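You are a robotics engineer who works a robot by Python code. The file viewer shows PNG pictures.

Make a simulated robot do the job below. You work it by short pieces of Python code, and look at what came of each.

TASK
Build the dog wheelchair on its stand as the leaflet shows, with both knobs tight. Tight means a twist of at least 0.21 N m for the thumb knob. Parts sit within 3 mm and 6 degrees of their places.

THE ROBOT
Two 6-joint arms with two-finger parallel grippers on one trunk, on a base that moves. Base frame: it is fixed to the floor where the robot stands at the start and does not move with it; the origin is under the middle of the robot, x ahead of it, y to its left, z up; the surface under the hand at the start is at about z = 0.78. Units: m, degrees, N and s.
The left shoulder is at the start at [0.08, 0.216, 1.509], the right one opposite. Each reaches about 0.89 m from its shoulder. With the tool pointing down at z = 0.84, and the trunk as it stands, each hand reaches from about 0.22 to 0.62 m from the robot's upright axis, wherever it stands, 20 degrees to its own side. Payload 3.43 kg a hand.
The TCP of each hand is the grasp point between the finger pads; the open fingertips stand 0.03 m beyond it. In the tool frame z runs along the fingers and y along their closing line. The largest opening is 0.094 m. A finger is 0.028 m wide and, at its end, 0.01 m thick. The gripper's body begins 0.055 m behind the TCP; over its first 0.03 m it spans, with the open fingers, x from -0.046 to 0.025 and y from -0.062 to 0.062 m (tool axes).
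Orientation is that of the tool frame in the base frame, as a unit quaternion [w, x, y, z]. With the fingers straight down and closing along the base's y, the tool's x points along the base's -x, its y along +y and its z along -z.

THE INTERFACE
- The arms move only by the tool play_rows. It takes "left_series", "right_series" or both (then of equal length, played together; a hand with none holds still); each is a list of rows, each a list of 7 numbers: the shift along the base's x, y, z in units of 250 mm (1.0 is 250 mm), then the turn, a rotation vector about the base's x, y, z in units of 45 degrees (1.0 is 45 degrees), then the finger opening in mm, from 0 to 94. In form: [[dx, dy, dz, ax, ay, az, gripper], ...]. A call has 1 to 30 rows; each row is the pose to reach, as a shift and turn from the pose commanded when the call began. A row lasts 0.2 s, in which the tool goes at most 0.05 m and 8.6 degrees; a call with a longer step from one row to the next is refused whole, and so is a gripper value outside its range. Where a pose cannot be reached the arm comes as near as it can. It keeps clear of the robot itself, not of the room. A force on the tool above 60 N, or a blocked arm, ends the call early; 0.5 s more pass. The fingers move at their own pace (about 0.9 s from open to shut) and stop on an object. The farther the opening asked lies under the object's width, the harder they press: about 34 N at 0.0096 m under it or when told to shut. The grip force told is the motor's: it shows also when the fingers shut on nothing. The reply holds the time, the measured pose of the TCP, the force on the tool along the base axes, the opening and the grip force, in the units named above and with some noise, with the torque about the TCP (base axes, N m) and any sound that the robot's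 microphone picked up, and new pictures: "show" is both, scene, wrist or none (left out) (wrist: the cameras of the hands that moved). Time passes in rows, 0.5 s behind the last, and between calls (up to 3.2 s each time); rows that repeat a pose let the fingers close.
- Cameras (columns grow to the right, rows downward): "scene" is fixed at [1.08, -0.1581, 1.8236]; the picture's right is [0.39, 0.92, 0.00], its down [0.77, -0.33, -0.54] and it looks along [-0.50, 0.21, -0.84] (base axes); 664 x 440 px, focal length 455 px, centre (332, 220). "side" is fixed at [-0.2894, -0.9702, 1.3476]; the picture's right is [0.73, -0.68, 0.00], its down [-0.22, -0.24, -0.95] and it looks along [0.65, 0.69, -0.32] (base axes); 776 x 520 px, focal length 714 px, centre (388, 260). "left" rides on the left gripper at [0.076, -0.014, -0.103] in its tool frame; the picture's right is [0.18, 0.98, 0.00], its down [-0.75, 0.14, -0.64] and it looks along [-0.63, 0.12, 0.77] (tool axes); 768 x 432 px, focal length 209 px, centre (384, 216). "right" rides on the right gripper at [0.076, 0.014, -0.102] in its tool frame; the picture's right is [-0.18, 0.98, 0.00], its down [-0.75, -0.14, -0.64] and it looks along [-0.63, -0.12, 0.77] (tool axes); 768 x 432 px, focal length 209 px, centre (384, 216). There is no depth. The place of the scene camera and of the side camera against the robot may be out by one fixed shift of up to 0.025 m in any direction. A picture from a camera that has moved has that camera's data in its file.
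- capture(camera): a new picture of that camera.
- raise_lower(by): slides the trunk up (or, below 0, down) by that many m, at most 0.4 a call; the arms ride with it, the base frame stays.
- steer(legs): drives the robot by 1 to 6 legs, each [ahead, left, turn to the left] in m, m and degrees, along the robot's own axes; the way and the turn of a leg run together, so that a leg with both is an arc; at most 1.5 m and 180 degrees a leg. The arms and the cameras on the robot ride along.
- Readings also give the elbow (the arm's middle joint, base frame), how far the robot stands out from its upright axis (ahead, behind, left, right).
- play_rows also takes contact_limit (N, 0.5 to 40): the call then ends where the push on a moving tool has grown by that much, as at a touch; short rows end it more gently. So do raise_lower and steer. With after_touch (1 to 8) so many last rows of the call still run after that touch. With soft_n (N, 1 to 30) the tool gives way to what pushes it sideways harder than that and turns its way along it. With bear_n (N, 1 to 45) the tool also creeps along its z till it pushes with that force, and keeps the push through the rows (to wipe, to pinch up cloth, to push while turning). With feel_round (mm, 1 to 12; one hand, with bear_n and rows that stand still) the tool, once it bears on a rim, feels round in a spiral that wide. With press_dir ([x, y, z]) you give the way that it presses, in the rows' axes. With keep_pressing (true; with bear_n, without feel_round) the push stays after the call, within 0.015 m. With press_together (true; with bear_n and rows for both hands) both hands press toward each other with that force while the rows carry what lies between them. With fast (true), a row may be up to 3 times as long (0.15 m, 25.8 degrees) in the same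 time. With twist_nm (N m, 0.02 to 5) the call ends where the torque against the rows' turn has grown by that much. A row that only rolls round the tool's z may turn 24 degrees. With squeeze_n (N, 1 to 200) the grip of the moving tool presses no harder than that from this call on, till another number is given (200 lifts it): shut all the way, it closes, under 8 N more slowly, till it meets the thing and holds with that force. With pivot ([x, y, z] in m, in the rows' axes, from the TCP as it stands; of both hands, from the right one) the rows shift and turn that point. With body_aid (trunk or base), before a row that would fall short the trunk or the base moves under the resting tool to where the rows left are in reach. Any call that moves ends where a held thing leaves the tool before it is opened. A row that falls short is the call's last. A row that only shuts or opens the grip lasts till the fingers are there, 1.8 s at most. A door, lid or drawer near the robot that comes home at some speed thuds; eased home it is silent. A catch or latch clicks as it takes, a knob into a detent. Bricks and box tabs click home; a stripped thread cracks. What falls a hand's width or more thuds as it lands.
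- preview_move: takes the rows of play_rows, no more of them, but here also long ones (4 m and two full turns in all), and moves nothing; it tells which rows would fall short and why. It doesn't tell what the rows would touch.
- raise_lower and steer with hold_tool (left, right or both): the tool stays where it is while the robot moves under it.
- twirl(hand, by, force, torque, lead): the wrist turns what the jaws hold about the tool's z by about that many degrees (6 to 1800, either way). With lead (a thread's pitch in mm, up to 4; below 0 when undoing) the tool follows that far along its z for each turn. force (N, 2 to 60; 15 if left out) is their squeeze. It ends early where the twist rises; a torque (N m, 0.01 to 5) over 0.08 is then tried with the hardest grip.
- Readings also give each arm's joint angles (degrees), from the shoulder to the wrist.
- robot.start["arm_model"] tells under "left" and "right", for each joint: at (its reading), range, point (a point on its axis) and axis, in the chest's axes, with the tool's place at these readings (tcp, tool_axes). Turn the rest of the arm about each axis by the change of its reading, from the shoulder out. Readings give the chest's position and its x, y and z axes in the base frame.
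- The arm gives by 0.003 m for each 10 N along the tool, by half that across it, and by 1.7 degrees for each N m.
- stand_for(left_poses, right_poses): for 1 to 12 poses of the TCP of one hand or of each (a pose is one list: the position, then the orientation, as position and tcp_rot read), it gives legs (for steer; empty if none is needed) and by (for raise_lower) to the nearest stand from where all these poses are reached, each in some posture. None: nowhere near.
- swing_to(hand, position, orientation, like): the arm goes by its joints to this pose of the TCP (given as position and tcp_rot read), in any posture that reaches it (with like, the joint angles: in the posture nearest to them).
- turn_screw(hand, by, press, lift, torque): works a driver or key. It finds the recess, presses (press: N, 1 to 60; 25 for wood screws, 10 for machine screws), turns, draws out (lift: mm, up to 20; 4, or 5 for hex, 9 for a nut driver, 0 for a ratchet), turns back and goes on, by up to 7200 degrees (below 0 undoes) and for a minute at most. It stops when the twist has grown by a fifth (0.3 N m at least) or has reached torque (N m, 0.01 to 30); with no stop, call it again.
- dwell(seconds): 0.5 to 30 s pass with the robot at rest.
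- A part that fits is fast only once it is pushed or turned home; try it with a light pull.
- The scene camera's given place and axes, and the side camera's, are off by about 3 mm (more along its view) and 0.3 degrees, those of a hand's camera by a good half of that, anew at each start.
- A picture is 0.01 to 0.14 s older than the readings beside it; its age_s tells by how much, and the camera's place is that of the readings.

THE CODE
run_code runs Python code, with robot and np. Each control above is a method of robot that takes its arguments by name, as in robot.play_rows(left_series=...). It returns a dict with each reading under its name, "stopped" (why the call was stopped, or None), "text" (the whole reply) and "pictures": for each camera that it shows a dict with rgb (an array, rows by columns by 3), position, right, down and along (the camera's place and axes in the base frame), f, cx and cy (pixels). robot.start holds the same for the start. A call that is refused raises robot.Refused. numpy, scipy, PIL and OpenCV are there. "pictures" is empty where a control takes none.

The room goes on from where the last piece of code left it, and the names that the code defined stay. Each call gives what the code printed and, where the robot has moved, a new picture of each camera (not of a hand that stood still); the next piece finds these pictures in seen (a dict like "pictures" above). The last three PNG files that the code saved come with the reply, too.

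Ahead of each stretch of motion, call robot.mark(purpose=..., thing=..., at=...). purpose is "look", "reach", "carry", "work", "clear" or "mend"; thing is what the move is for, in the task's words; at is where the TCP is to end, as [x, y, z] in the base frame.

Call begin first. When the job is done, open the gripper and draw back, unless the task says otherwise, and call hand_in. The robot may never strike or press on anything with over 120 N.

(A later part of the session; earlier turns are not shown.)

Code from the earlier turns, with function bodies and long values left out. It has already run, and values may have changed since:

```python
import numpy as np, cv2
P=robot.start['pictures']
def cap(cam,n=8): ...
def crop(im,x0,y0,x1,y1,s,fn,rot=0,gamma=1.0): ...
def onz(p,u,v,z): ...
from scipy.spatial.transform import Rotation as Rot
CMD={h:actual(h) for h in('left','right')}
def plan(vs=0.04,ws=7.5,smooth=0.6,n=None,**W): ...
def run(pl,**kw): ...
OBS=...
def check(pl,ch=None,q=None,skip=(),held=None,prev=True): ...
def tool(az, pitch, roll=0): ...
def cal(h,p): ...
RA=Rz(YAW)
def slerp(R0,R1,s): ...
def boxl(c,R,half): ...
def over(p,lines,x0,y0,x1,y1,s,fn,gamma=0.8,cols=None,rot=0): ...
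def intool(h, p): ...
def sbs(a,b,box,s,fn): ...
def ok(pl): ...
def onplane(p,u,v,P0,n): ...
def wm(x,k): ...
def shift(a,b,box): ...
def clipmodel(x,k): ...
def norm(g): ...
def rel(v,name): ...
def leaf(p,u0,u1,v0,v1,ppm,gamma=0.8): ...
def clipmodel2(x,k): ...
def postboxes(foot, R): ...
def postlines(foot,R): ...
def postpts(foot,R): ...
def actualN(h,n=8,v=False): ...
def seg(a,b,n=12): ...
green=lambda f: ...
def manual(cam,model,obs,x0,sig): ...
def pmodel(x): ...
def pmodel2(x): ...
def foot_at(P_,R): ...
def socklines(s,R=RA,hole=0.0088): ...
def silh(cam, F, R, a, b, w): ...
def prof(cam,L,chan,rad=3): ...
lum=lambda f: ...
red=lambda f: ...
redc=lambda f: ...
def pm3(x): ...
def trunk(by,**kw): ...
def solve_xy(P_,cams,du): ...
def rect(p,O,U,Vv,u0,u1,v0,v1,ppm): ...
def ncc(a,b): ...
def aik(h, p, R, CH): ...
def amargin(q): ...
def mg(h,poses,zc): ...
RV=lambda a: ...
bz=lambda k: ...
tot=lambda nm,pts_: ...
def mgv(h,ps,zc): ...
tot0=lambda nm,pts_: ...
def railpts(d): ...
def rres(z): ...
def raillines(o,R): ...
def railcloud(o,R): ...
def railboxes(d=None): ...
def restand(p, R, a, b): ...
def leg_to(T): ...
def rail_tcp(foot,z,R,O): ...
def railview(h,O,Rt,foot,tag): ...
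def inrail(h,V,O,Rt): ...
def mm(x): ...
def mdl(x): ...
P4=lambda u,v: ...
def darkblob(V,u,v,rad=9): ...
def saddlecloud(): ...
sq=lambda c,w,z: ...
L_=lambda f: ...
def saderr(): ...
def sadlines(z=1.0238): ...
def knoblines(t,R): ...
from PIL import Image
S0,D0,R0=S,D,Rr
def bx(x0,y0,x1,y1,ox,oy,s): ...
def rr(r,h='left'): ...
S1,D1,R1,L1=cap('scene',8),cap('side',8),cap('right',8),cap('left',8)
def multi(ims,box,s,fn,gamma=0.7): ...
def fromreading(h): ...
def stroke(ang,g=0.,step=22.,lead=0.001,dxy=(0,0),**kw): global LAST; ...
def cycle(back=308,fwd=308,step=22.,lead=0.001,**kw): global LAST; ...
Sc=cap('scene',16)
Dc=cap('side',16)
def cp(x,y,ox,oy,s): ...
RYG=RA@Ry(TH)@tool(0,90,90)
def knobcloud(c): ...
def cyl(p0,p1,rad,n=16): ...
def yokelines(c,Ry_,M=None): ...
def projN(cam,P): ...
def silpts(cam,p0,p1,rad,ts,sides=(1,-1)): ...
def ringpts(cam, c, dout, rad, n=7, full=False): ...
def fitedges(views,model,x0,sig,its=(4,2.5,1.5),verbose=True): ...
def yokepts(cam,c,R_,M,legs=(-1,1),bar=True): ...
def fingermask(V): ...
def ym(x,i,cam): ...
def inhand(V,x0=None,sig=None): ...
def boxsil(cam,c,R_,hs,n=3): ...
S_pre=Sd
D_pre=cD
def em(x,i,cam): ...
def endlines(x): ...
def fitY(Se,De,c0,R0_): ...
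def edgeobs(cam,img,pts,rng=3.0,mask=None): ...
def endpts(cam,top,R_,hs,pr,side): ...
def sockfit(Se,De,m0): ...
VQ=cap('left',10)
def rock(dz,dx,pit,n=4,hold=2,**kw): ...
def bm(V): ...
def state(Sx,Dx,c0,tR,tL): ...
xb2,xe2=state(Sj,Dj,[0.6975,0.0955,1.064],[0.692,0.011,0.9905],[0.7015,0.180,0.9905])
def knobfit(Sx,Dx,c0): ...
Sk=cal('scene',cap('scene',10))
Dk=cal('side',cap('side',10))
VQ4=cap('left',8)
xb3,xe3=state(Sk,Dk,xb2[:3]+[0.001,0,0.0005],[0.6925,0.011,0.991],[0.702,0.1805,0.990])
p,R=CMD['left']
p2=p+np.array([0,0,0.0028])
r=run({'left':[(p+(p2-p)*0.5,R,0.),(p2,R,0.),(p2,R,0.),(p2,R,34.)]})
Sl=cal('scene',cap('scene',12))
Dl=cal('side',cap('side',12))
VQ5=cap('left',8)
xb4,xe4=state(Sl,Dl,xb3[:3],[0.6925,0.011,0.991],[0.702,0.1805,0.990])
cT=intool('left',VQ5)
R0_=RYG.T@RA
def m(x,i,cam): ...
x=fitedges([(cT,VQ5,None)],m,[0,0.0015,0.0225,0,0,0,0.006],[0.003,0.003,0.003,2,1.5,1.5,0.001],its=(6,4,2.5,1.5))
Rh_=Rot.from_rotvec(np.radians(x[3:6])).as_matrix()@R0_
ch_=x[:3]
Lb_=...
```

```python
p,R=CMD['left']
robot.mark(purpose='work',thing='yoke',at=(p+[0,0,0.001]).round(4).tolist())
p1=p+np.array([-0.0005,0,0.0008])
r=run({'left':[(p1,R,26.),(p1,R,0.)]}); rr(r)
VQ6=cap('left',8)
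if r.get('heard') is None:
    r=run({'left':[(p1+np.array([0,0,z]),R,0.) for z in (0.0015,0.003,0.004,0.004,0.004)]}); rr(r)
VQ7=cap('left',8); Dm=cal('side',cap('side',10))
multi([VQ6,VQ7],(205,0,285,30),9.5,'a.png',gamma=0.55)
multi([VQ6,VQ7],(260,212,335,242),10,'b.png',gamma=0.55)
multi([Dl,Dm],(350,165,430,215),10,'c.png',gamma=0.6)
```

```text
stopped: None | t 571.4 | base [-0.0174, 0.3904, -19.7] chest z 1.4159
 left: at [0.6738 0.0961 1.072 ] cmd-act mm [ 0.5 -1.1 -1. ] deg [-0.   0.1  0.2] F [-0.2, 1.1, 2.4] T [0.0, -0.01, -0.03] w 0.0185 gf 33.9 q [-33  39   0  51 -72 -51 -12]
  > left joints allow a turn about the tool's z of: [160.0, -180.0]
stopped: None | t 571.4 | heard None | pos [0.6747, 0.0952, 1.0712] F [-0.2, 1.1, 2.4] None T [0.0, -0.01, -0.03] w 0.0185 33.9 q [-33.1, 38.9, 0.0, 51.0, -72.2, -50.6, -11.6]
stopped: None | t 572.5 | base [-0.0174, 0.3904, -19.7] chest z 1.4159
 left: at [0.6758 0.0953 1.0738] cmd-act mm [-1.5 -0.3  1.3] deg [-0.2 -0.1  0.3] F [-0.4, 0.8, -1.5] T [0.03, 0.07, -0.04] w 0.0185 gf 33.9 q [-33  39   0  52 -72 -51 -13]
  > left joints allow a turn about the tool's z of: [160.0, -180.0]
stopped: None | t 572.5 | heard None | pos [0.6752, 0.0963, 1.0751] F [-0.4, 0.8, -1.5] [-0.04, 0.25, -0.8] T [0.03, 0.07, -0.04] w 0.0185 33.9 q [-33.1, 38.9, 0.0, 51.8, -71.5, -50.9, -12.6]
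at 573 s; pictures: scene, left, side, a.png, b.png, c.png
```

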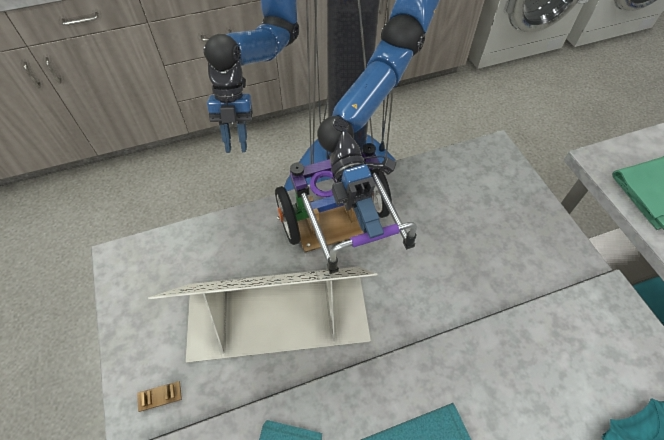

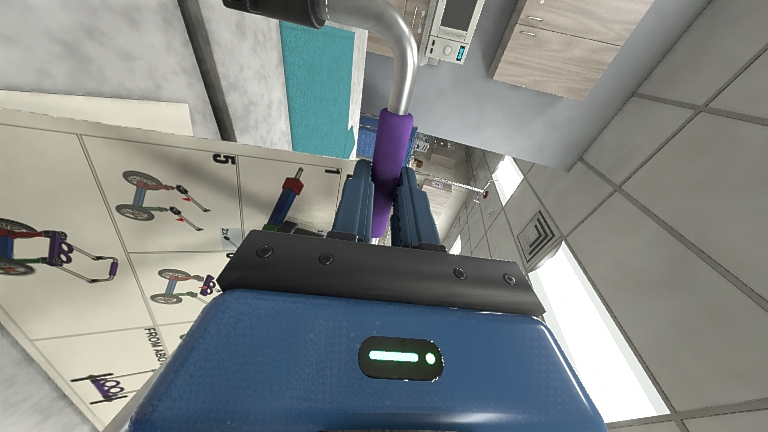

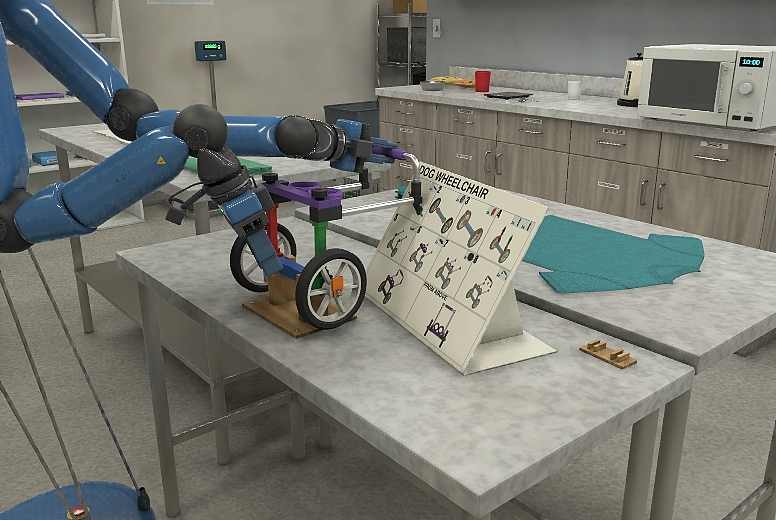

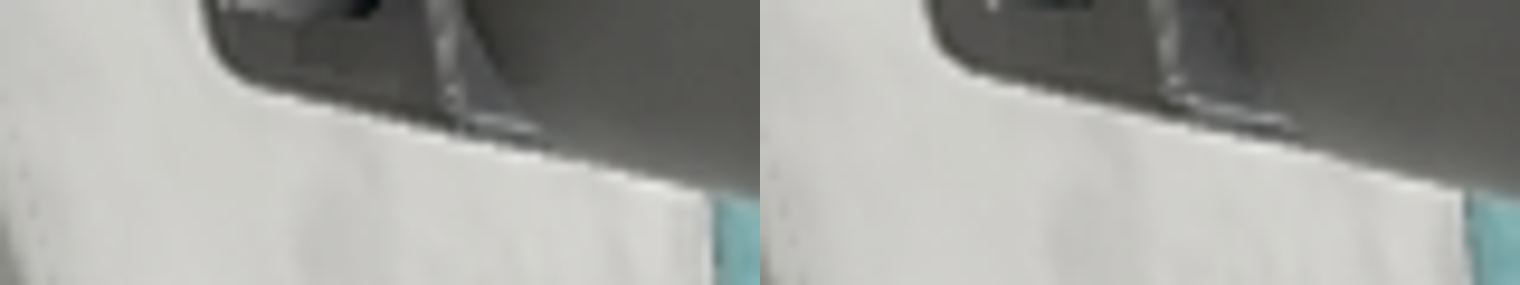

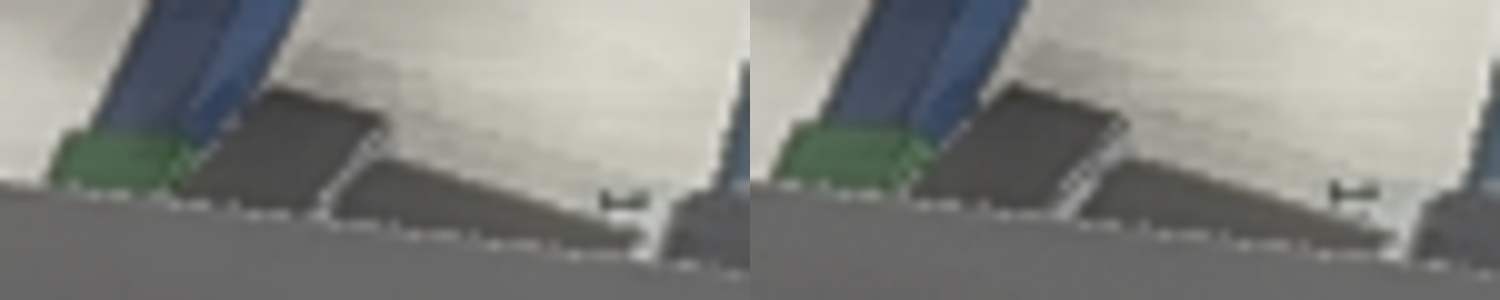

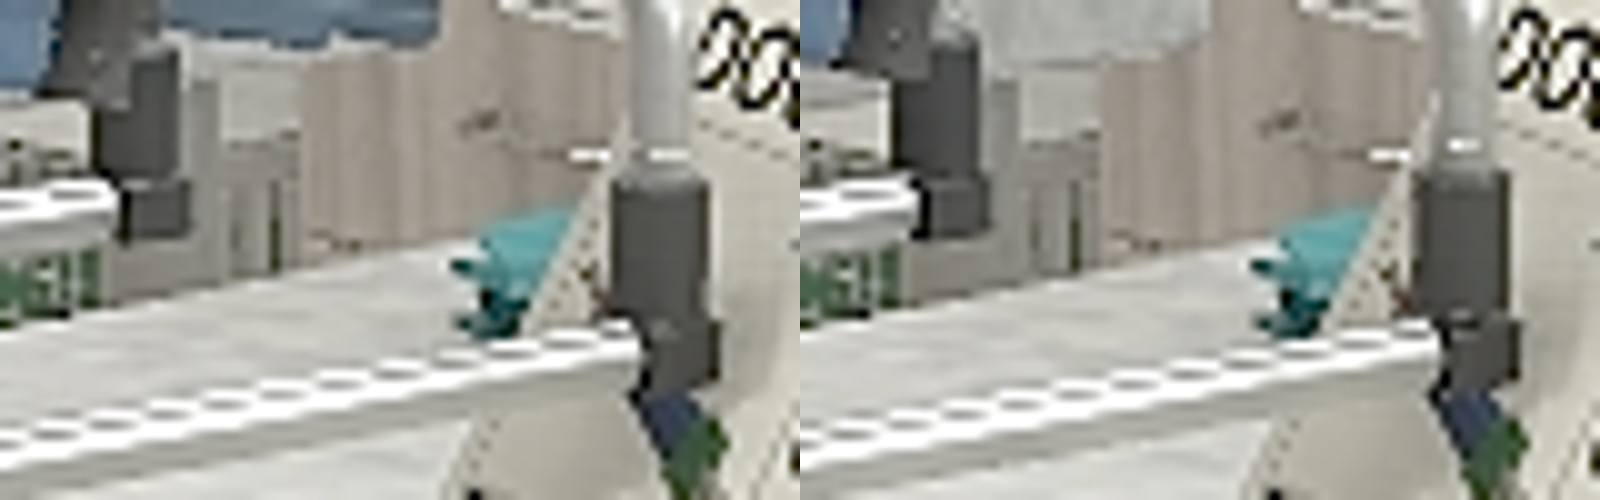

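```python
robot.mark(purpose='work',thing='yoke',at=[0.675,0.0955,1.069])
r=rock(-0.0125,0.0018,0.6,n=8)
VQ8=cap('left',8); Dn=cal('side',cap('side',10))
multi([VQ6,VQ8],(205,0,285,30),9.5,'a.png',gamma=0.55)
multi([VQ6,VQ8],(260,212,335,242),10,'b.png',gamma=0.55)
multi([Dl,Dn],(220,160,440,340),3.6,'c.png',gamma=0.8)
```

```text
stopped: None | t 574.6 | base [-0.0174, 0.3903, -19.7] chest z 1.4163
 left: at [0.676  0.0968 1.0697] cmd-act mm [ 0.1 -1.8 -6.9] deg [0.1 0.8 0.2] F [0.0, 1.3, 9.1] T [-0.01, -0.12, 0.04] w 0.0185 gf 34.0 q [-33  40   0  50 -73 -50 -10]
  > left joints allow a turn about the tool's z of: [160.0, -180.0]
stopped: None | t 574.6 | heard None | pos [0.676, 0.0959, 1.0702] F [0.0, 1.3, 9.1] [0.1, 0.67, 10.11] T [-0.01, -0.12, 0.04] w 0.0185 34.0 q [-33.0, 39.5, 0.0, 49.6, -73.0, -50.3, -10.4]
at 575 s; pictures: scene, left, side, a.png, b.png, c.png
```

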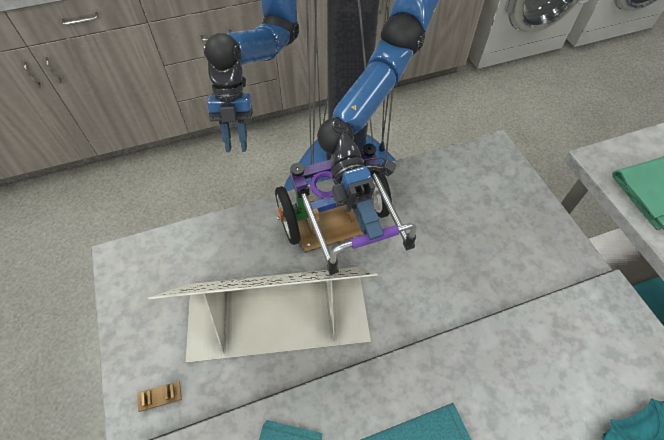

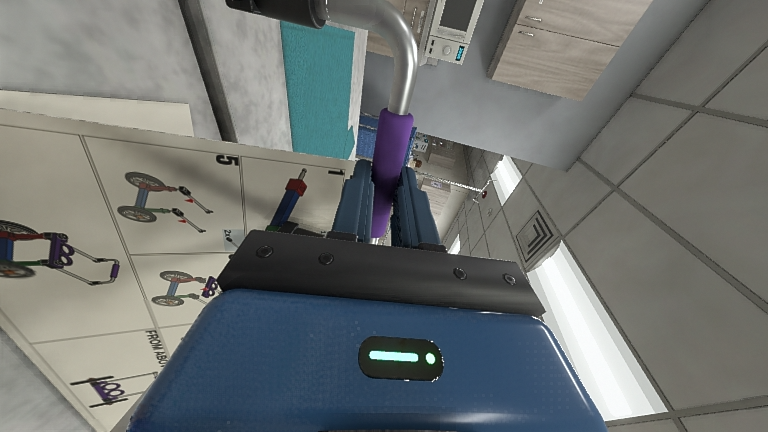

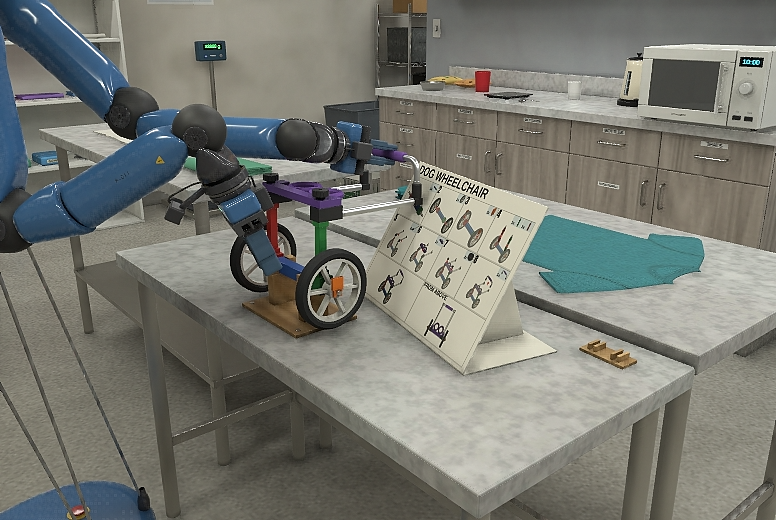

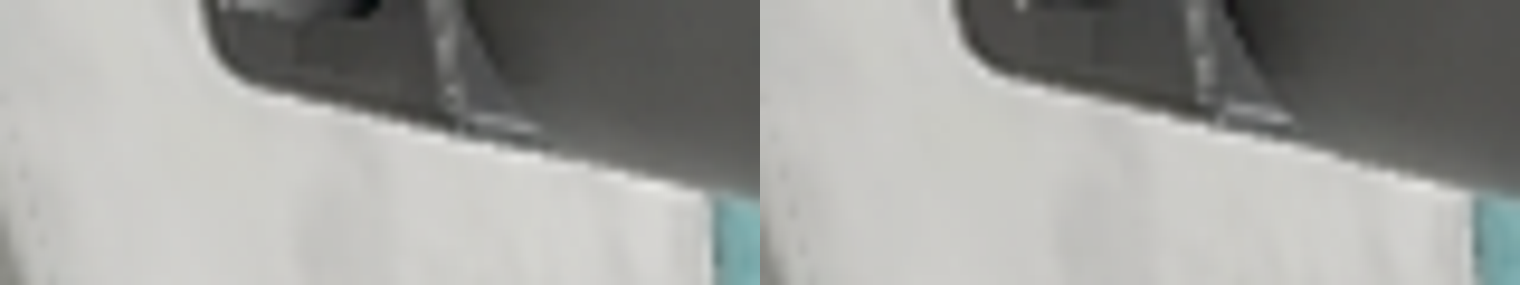

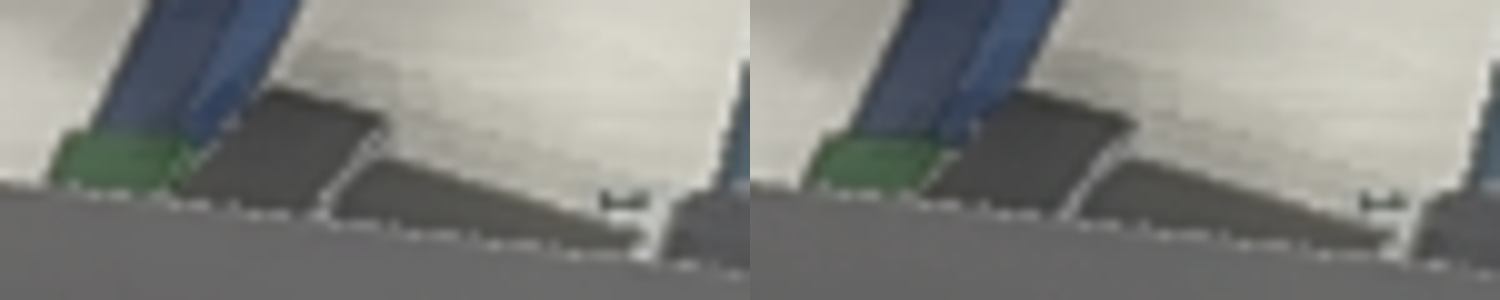

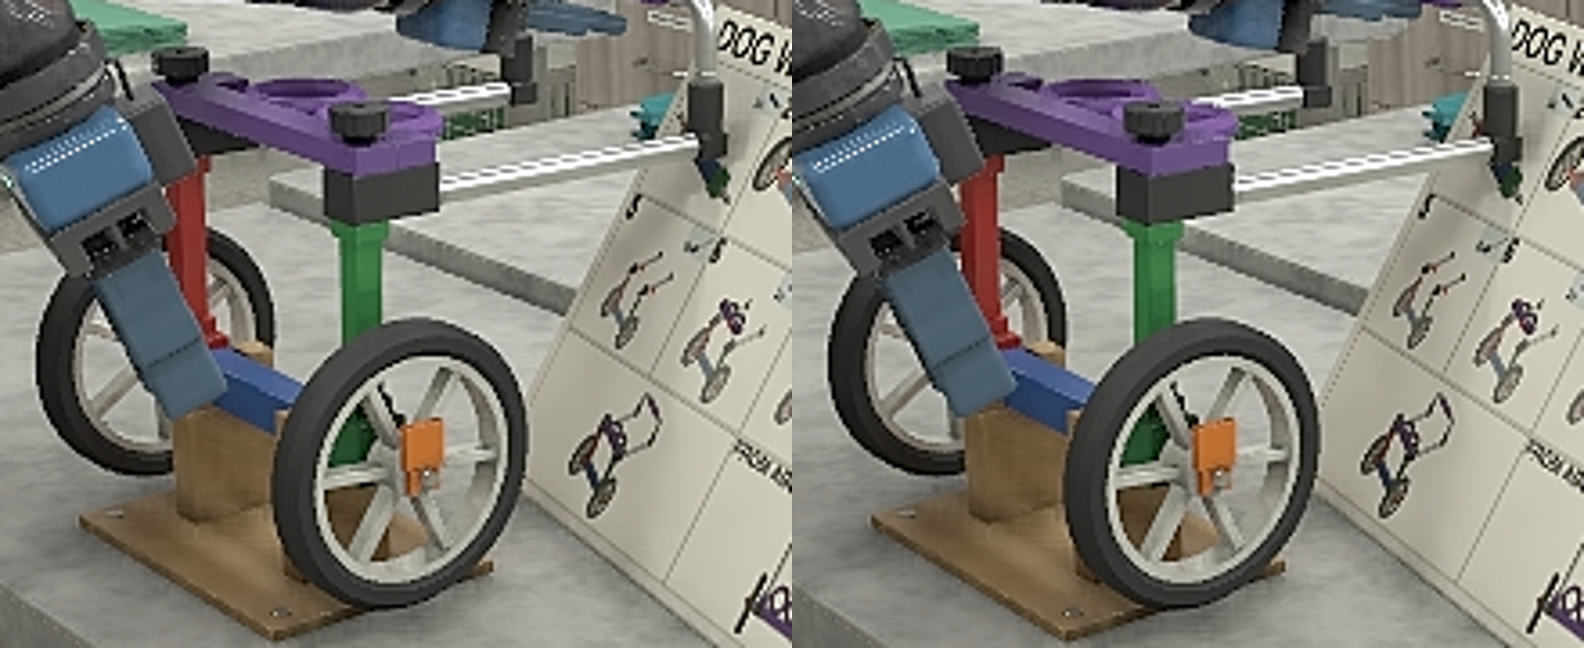

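```python
p,R=CMD['left']
END=np.array([0.50,0.32,1.16])
robot.mark(purpose='clear',thing='yoke',at=END.tolist())
p2=p+np.array([-0.0005,0,0.0075])
r=run({'left':[(p+(p2-p)*0.5,R,0.),(p2,R,0.),(p2,R,0.),(p2,R,40.)]}); rr(r)
if r.get('heard') is None:
    REND=tool(-15,40,90)
    pl=plan(left=[(p2-0.04*R[:,2],R,40.,0.5),(np.array([0.585,0.17,1.135]),slerp(R,REND,0.35),55.),(END,REND,70.)])
    OBS['yoke']=np.array([xb4[:3]+np.array([0,a_,0])@RA.T for a_ in np.linspace(-0.09,0.09,37)]+[xb4[:3]+RA@np.array([0,s*0.085,-u_]) for s in (-1,1) for u_ in np.linspace(0,0.074,16)])
    print(len(pl['left']),check(pl))
```

```text
stopped: None | t 575.9 | base [-0.0174, 0.3904, -19.7] chest z 1.416
 left: at [0.6753 0.096  1.0687] cmd-act mm [ 0.4 -1.   1.5] deg [-0.2 -0.1  0.3] F [0.5, 0.7, -1.0] T [-0.01, -0.03, 0.0] w 0.0399 gf 0.0 q [-33  39   0  51 -71 -51 -12]
  > left joints allow a turn about the tool's z of: [160.0, -180.0]
stopped: None | t 575.9 | heard None | pos [0.6749, 0.0945, 1.0695] F [0.5, 0.7, -1.0] [0.18, 0.32, 1.88] T [-0.01, -0.03, 0.0] w 0.0399 0.0 q [-33.0, 39.1, 0.0, 50.9, -71.4, -50.8, -12.3]
left 11 rows; margin 11 (row 10, joint 2) err 0.0000 end q [-23   7 136 -21 -96 -73] near(mm,row): {('hand', 'saddle'): (25, 0), ('hand', 'yoke'): (19, 0)}
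every row is in reach
11 {'left': array([-23.2878,   6.5821, 136.3919, -21.1936, -96.0904, -73.4684])}
at 576 s; pictures: scene, left, side
```

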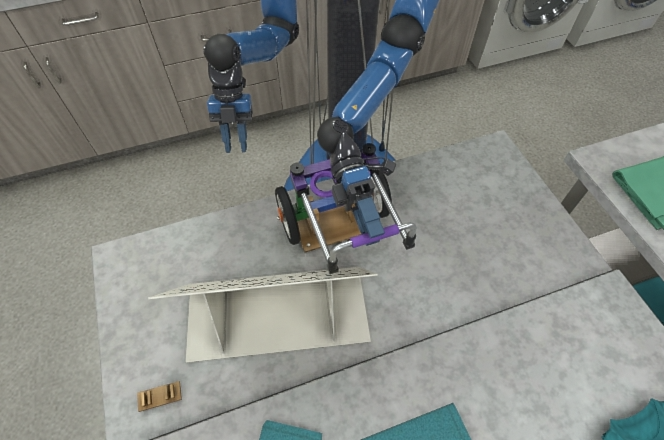

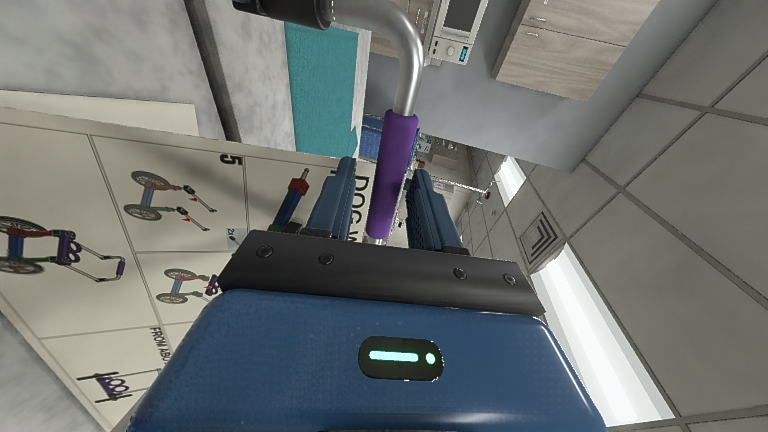

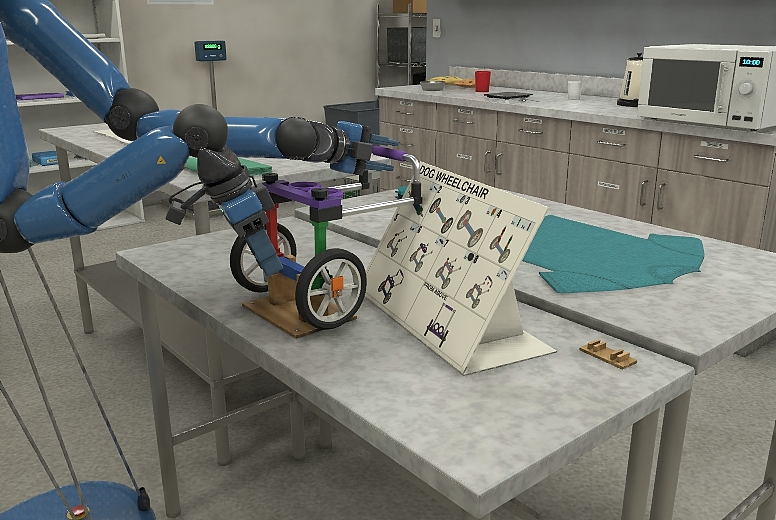

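```python
pr_,Rr_=CMD['right']
n=len(pl['left'])
pl['right']=[(pr_,Rr_,28.+42.*min(1,(i+1)/4)) for i in range(n)]
r=run(pl); rr(r)
SF=cal('scene',cap('scene',12)); DF=cal('side',cap('side',12)); LF=cap('left',6); RF=cap('right',6)
crop(SF,262,135,432,285,6.5,'a.png',gamma=0.85)
crop(DF,215,130,445,345,5,'b.png',gamma=0.85)
xbF,xeF=state(SF,DF,xb4[:3],xe4[:3],xe4[3:])
print('knobs',knobfit(SF,DF,[0.464,0.023,1.040]),knobfit(SF,DF,[0.474,0.193,1.040]))
print(list(P.keys()) if isinstance(P,dict) else type(P), list(robot.start['pictures'].keys()))
st0=robot.start['pictures']
A=Image.fromarray(st0['scene']['rgb']); B=Image.fromarray(SF['rgb'].astype('uint8'))
C_=Image.fromarray(st0['side']['rgb']).resize((664,445)); D_=Image.fromarray(DF['rgb'].astype('uint8')).resize((664,445))
im=Image.new('RGB',(1328,885)); im.paste(A,(0,0)); im.paste(B,(664,0)); im.paste(C_,(0,440)); im.paste(D_,(664,440)); im.save('c.png')
```

```text
stopped: None | t 579.2 | base [-0.0174, 0.3904, -19.7] chest z 1.4161
 left: at [0.4999 0.3216 1.1583] cmd-act mm [ 0.1 -1.6  1.7] deg [-0.  -0.1 -0. ] F [0.5, -0.2, -0.6] T [-0.03, -0.02, 0.03] w 0.0703 gf 0.0 q [-23   7   0 136 -21 -96 -74]
 right: at [ 0.2779 -0.0714  0.9902] cmd-act mm [ 2.1  1.4 -2.2] deg [ 0.4  0.2 -0.3] F [0.6, -0.2, 0.1] T [0.02, 0.0, 0.01] w 0.0702 gf 0.0 q [ 23  -4   0 125   8 -99 -20]
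  > left joints allow a turn about the tool's z of: [90.0, -240.0]
  > right joints allow a turn about the tool's z of: [190.0, -150.0]
stopped: None | t 579.2 | heard None | pos [0.5002, 0.3228, 1.1595] F [0.5, -0.2, -0.6] None T [-0.03, -0.02, 0.03] w 0.0703 0.0 q [-22.9, 6.6, 0.0, 136.3, -20.8, -96.0, -73.7]
bar [0.6986 0.097  1.0658 0.0164 0.0676] ends [0.6923 0.0105 0.994  0.702  0.1803 0.9903]
 bar-ends [ 1.3  1.7 73.6] lean 1.0339957585251376
knobs [0.4638 0.0236 1.0404] [0.4738 0.1943 1.0398]
['scene', 'right', 'left', 'side'] ['scene', 'right', 'left', 'side']
at 579 s; pictures: scene, right, left, side, a.png, b.png, c.png
```

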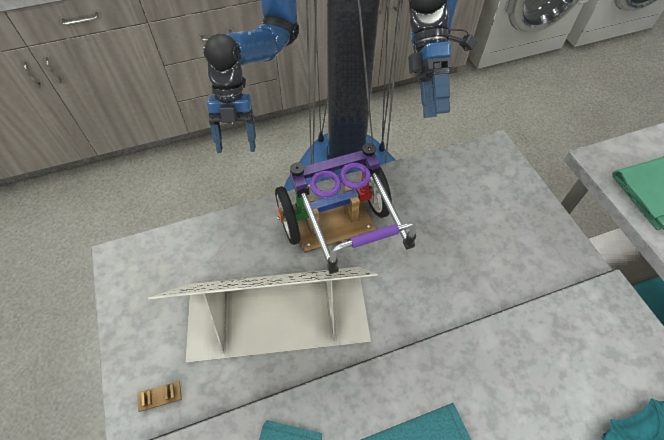

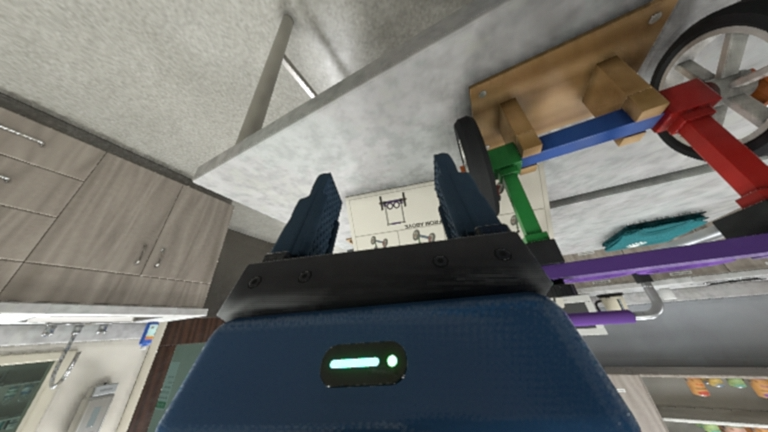

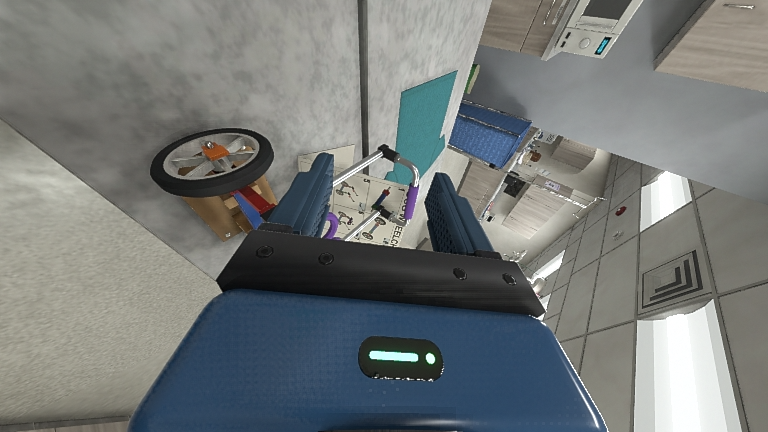

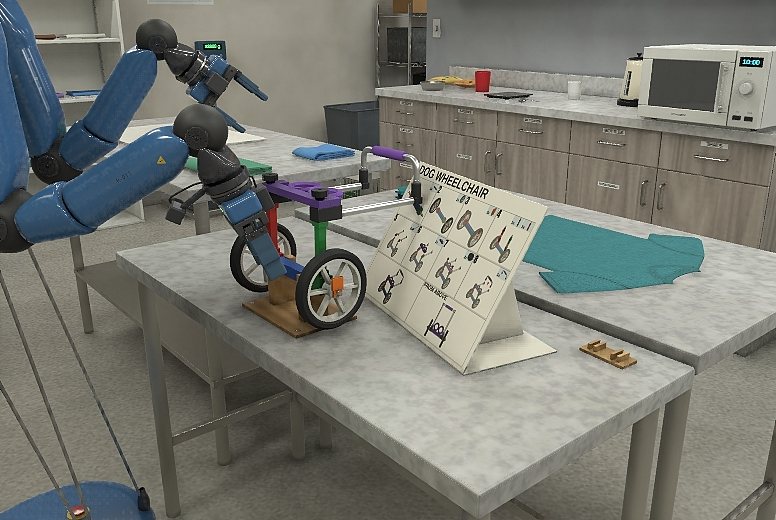

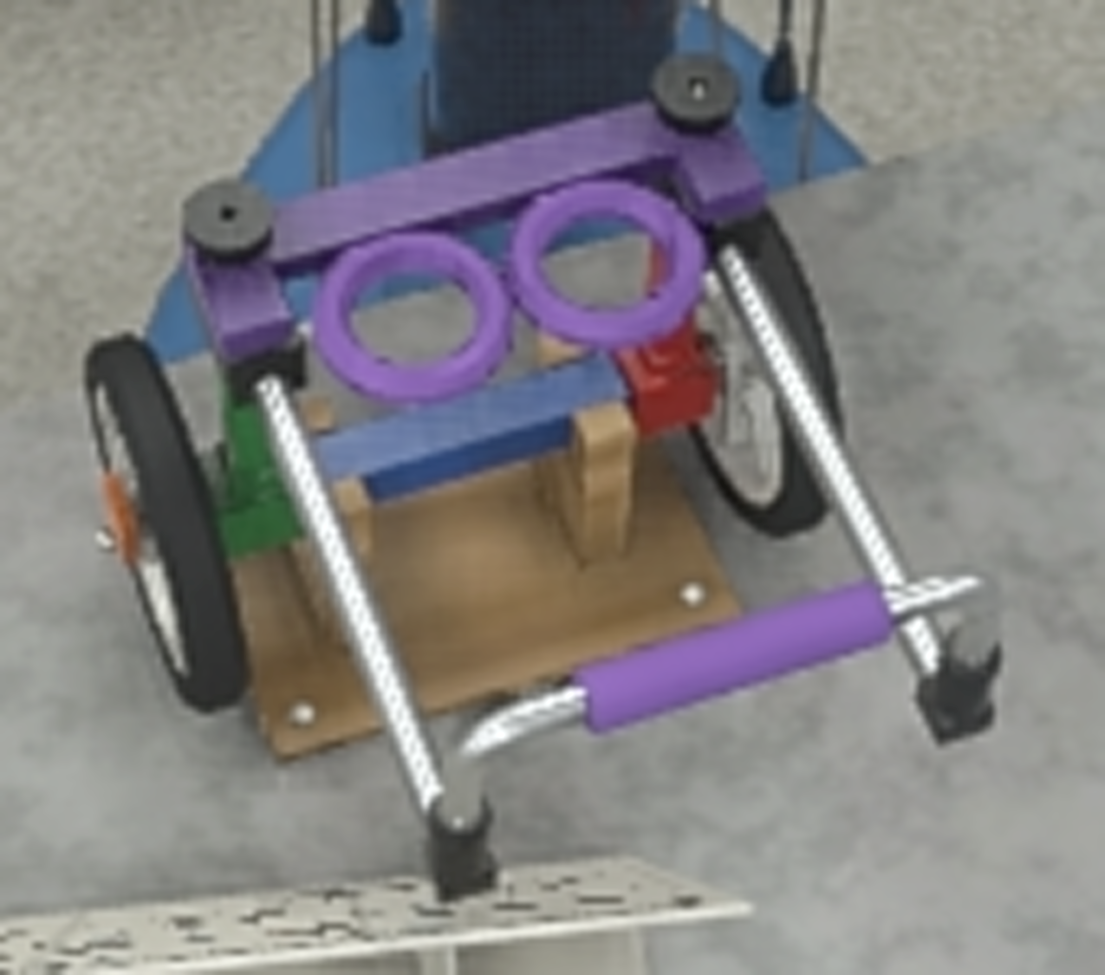

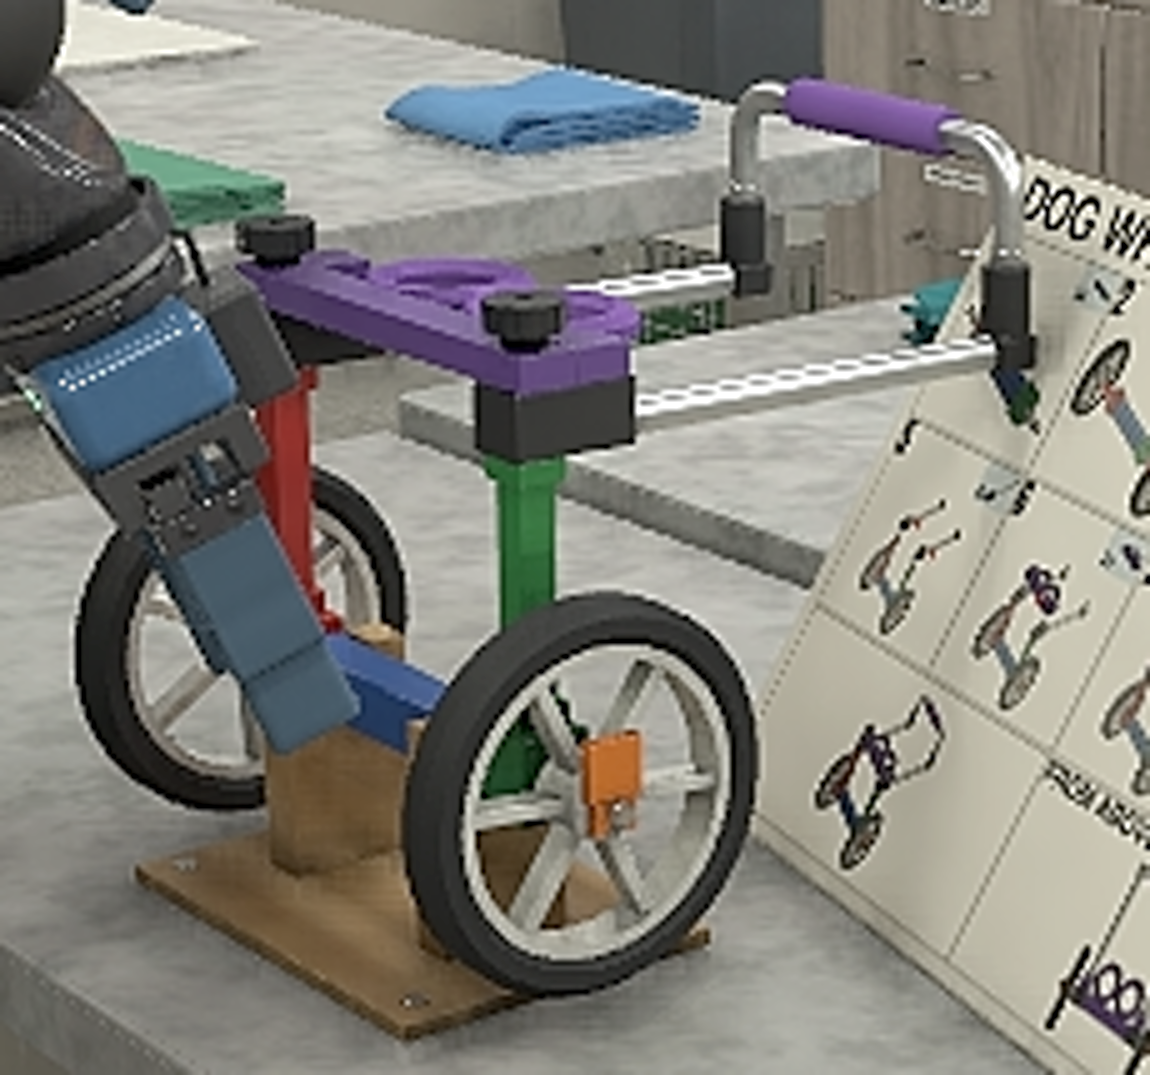

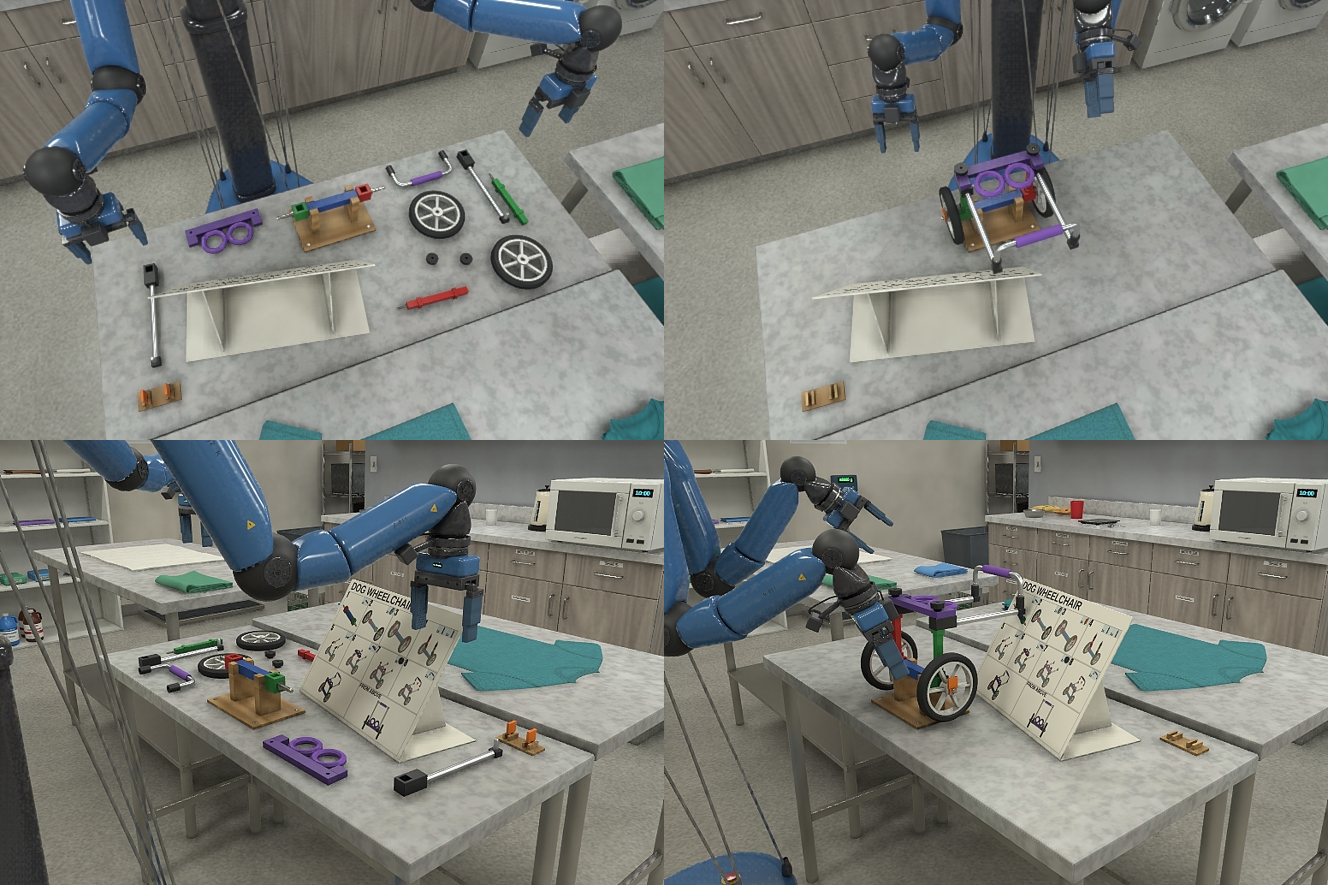

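```python
def clipedges(Dx):
    a=Dx['rgb'].astype(float); o=np.clip((a[...,0]-a[...,2]-25)/90,0,1)
    out=[]
    for r0,r1 in ((279,283),(284,288),(292,296)):
        w=o[r0:r1,326:348]; out.append((w*np.arange(326,348)).sum()/w.sum())
    w=o[272:302,326:348]; out.append((w*np.arange(272,302)[:,None]).sum()/w.sum())
    return np.round(out,2)
for nm,Dx in (('t332',D0),('t429',D1),('t518 loose',Dc),('t555',D_pre),('push',Dn),('final',DF)): print(nm,clipedges(Dx))
def blue(Dx,box):
    x0,y0,x1,y1=box; a=Dx['rgb'].astype(float)[y0:y1,x0:x1]; w=np.clip((a[...,2]-a[...,0]-10)/50,0,1)
    return np.round([(w*np.arange(x0,x1)).sum()/w.sum(),(w*np.arange(y0,y1)[:,None]).sum()/w.sum(),w.sum()],2)
for nm,Sx in (('t332',S0),('t429',S1),('t518',Sc),('t555',S_pre),('final',SF)):
    a=Sx['rgb'].astype(float); print(nm,np.round(a[196:211,335,2]-a[196:211,335,0]).astype(int))
c0_=cal('scene',st0['scene'])
sbs(c0_,SF,(350,250,390,290),16,'a.png')
print(np.linalg.norm(onz(c0_,375.0,265.3,1.043)-onz(SF,377.5,274.6,1.043)))
multi([D0,DF],(322,270,352,304),22,'b.png',gamma=0.9)
```

```text
t332 [336.62 336.67 334.76 284.48]
t429 [336.63 336.7  334.77 284.51]
t518 loose [336.59 336.64 334.88 284.67]
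t555 [336.78 336.94 334.86 284.42]
push [337.03 337.09 334.86 284.44]
final [337.01 337.17 334.85 284.41]
t332 [ 62  71  73  72  73  72  71  68  65  62  49  19 -19 -45 -54]
t429 [ 63  71  74  73  74  74  71  67  63  60  47  17 -21 -46 -55]
t518 [ 59  68  70  69  68  67  65  62  60  56  45  17 -20 -46 -55]
t555 [ 62  68  69  69  69  69  67  63  60  56  46  19 -17 -40 -48]
final [ 58  60  60  58  58  58  60  61  59  57  45  17 -18 -42 -50]
0.01978335998569891
at 579 s; pictures: a.png, b.png
```

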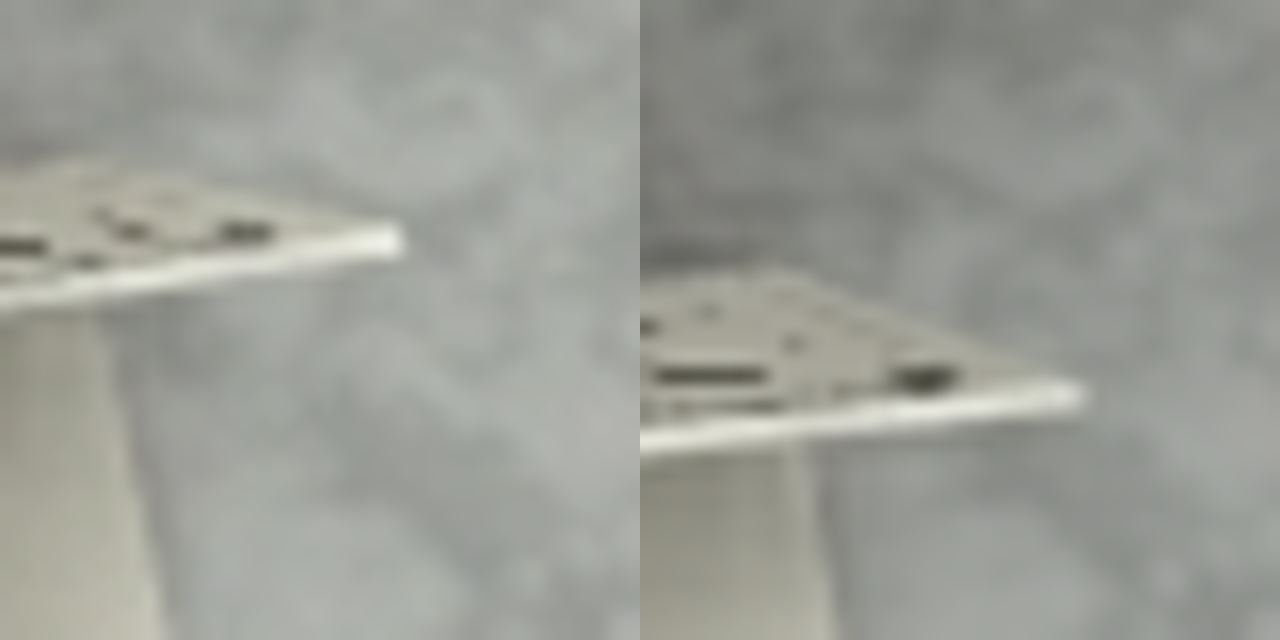

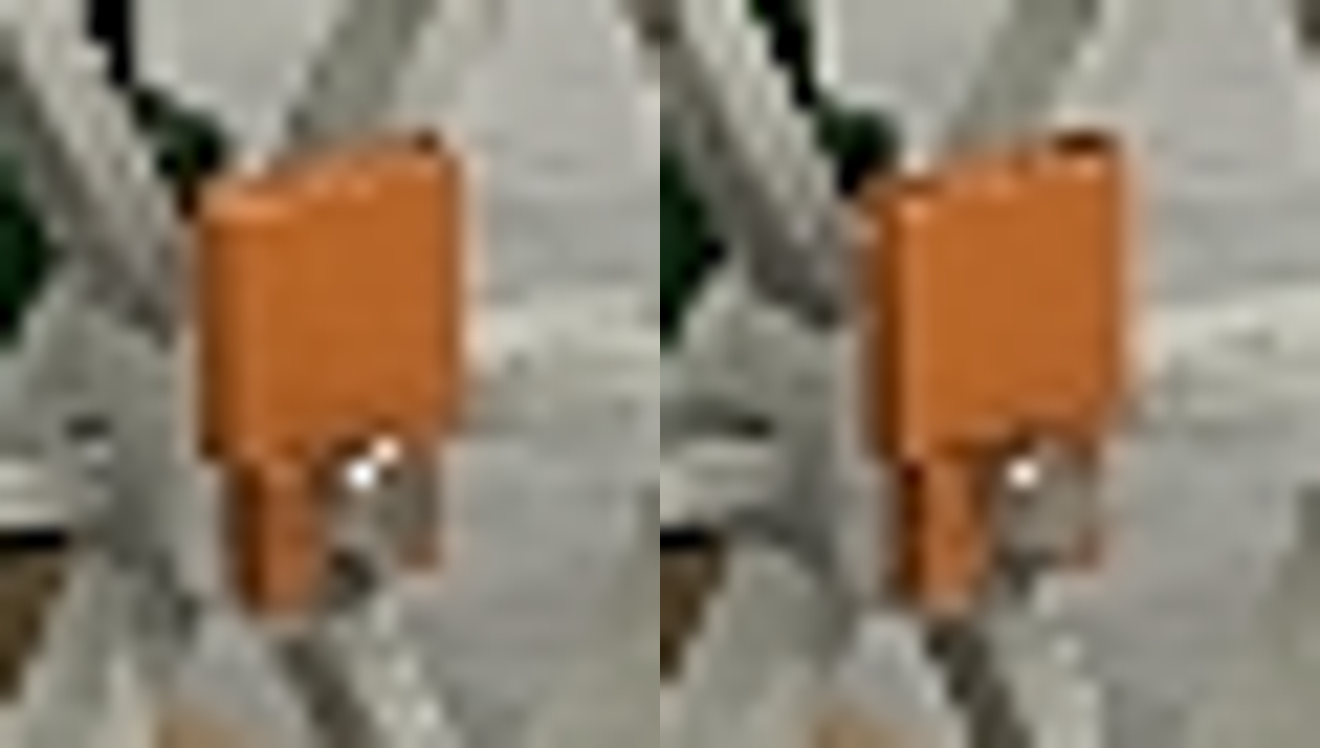

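Request:
hand_in()

```text
Handed in.
```

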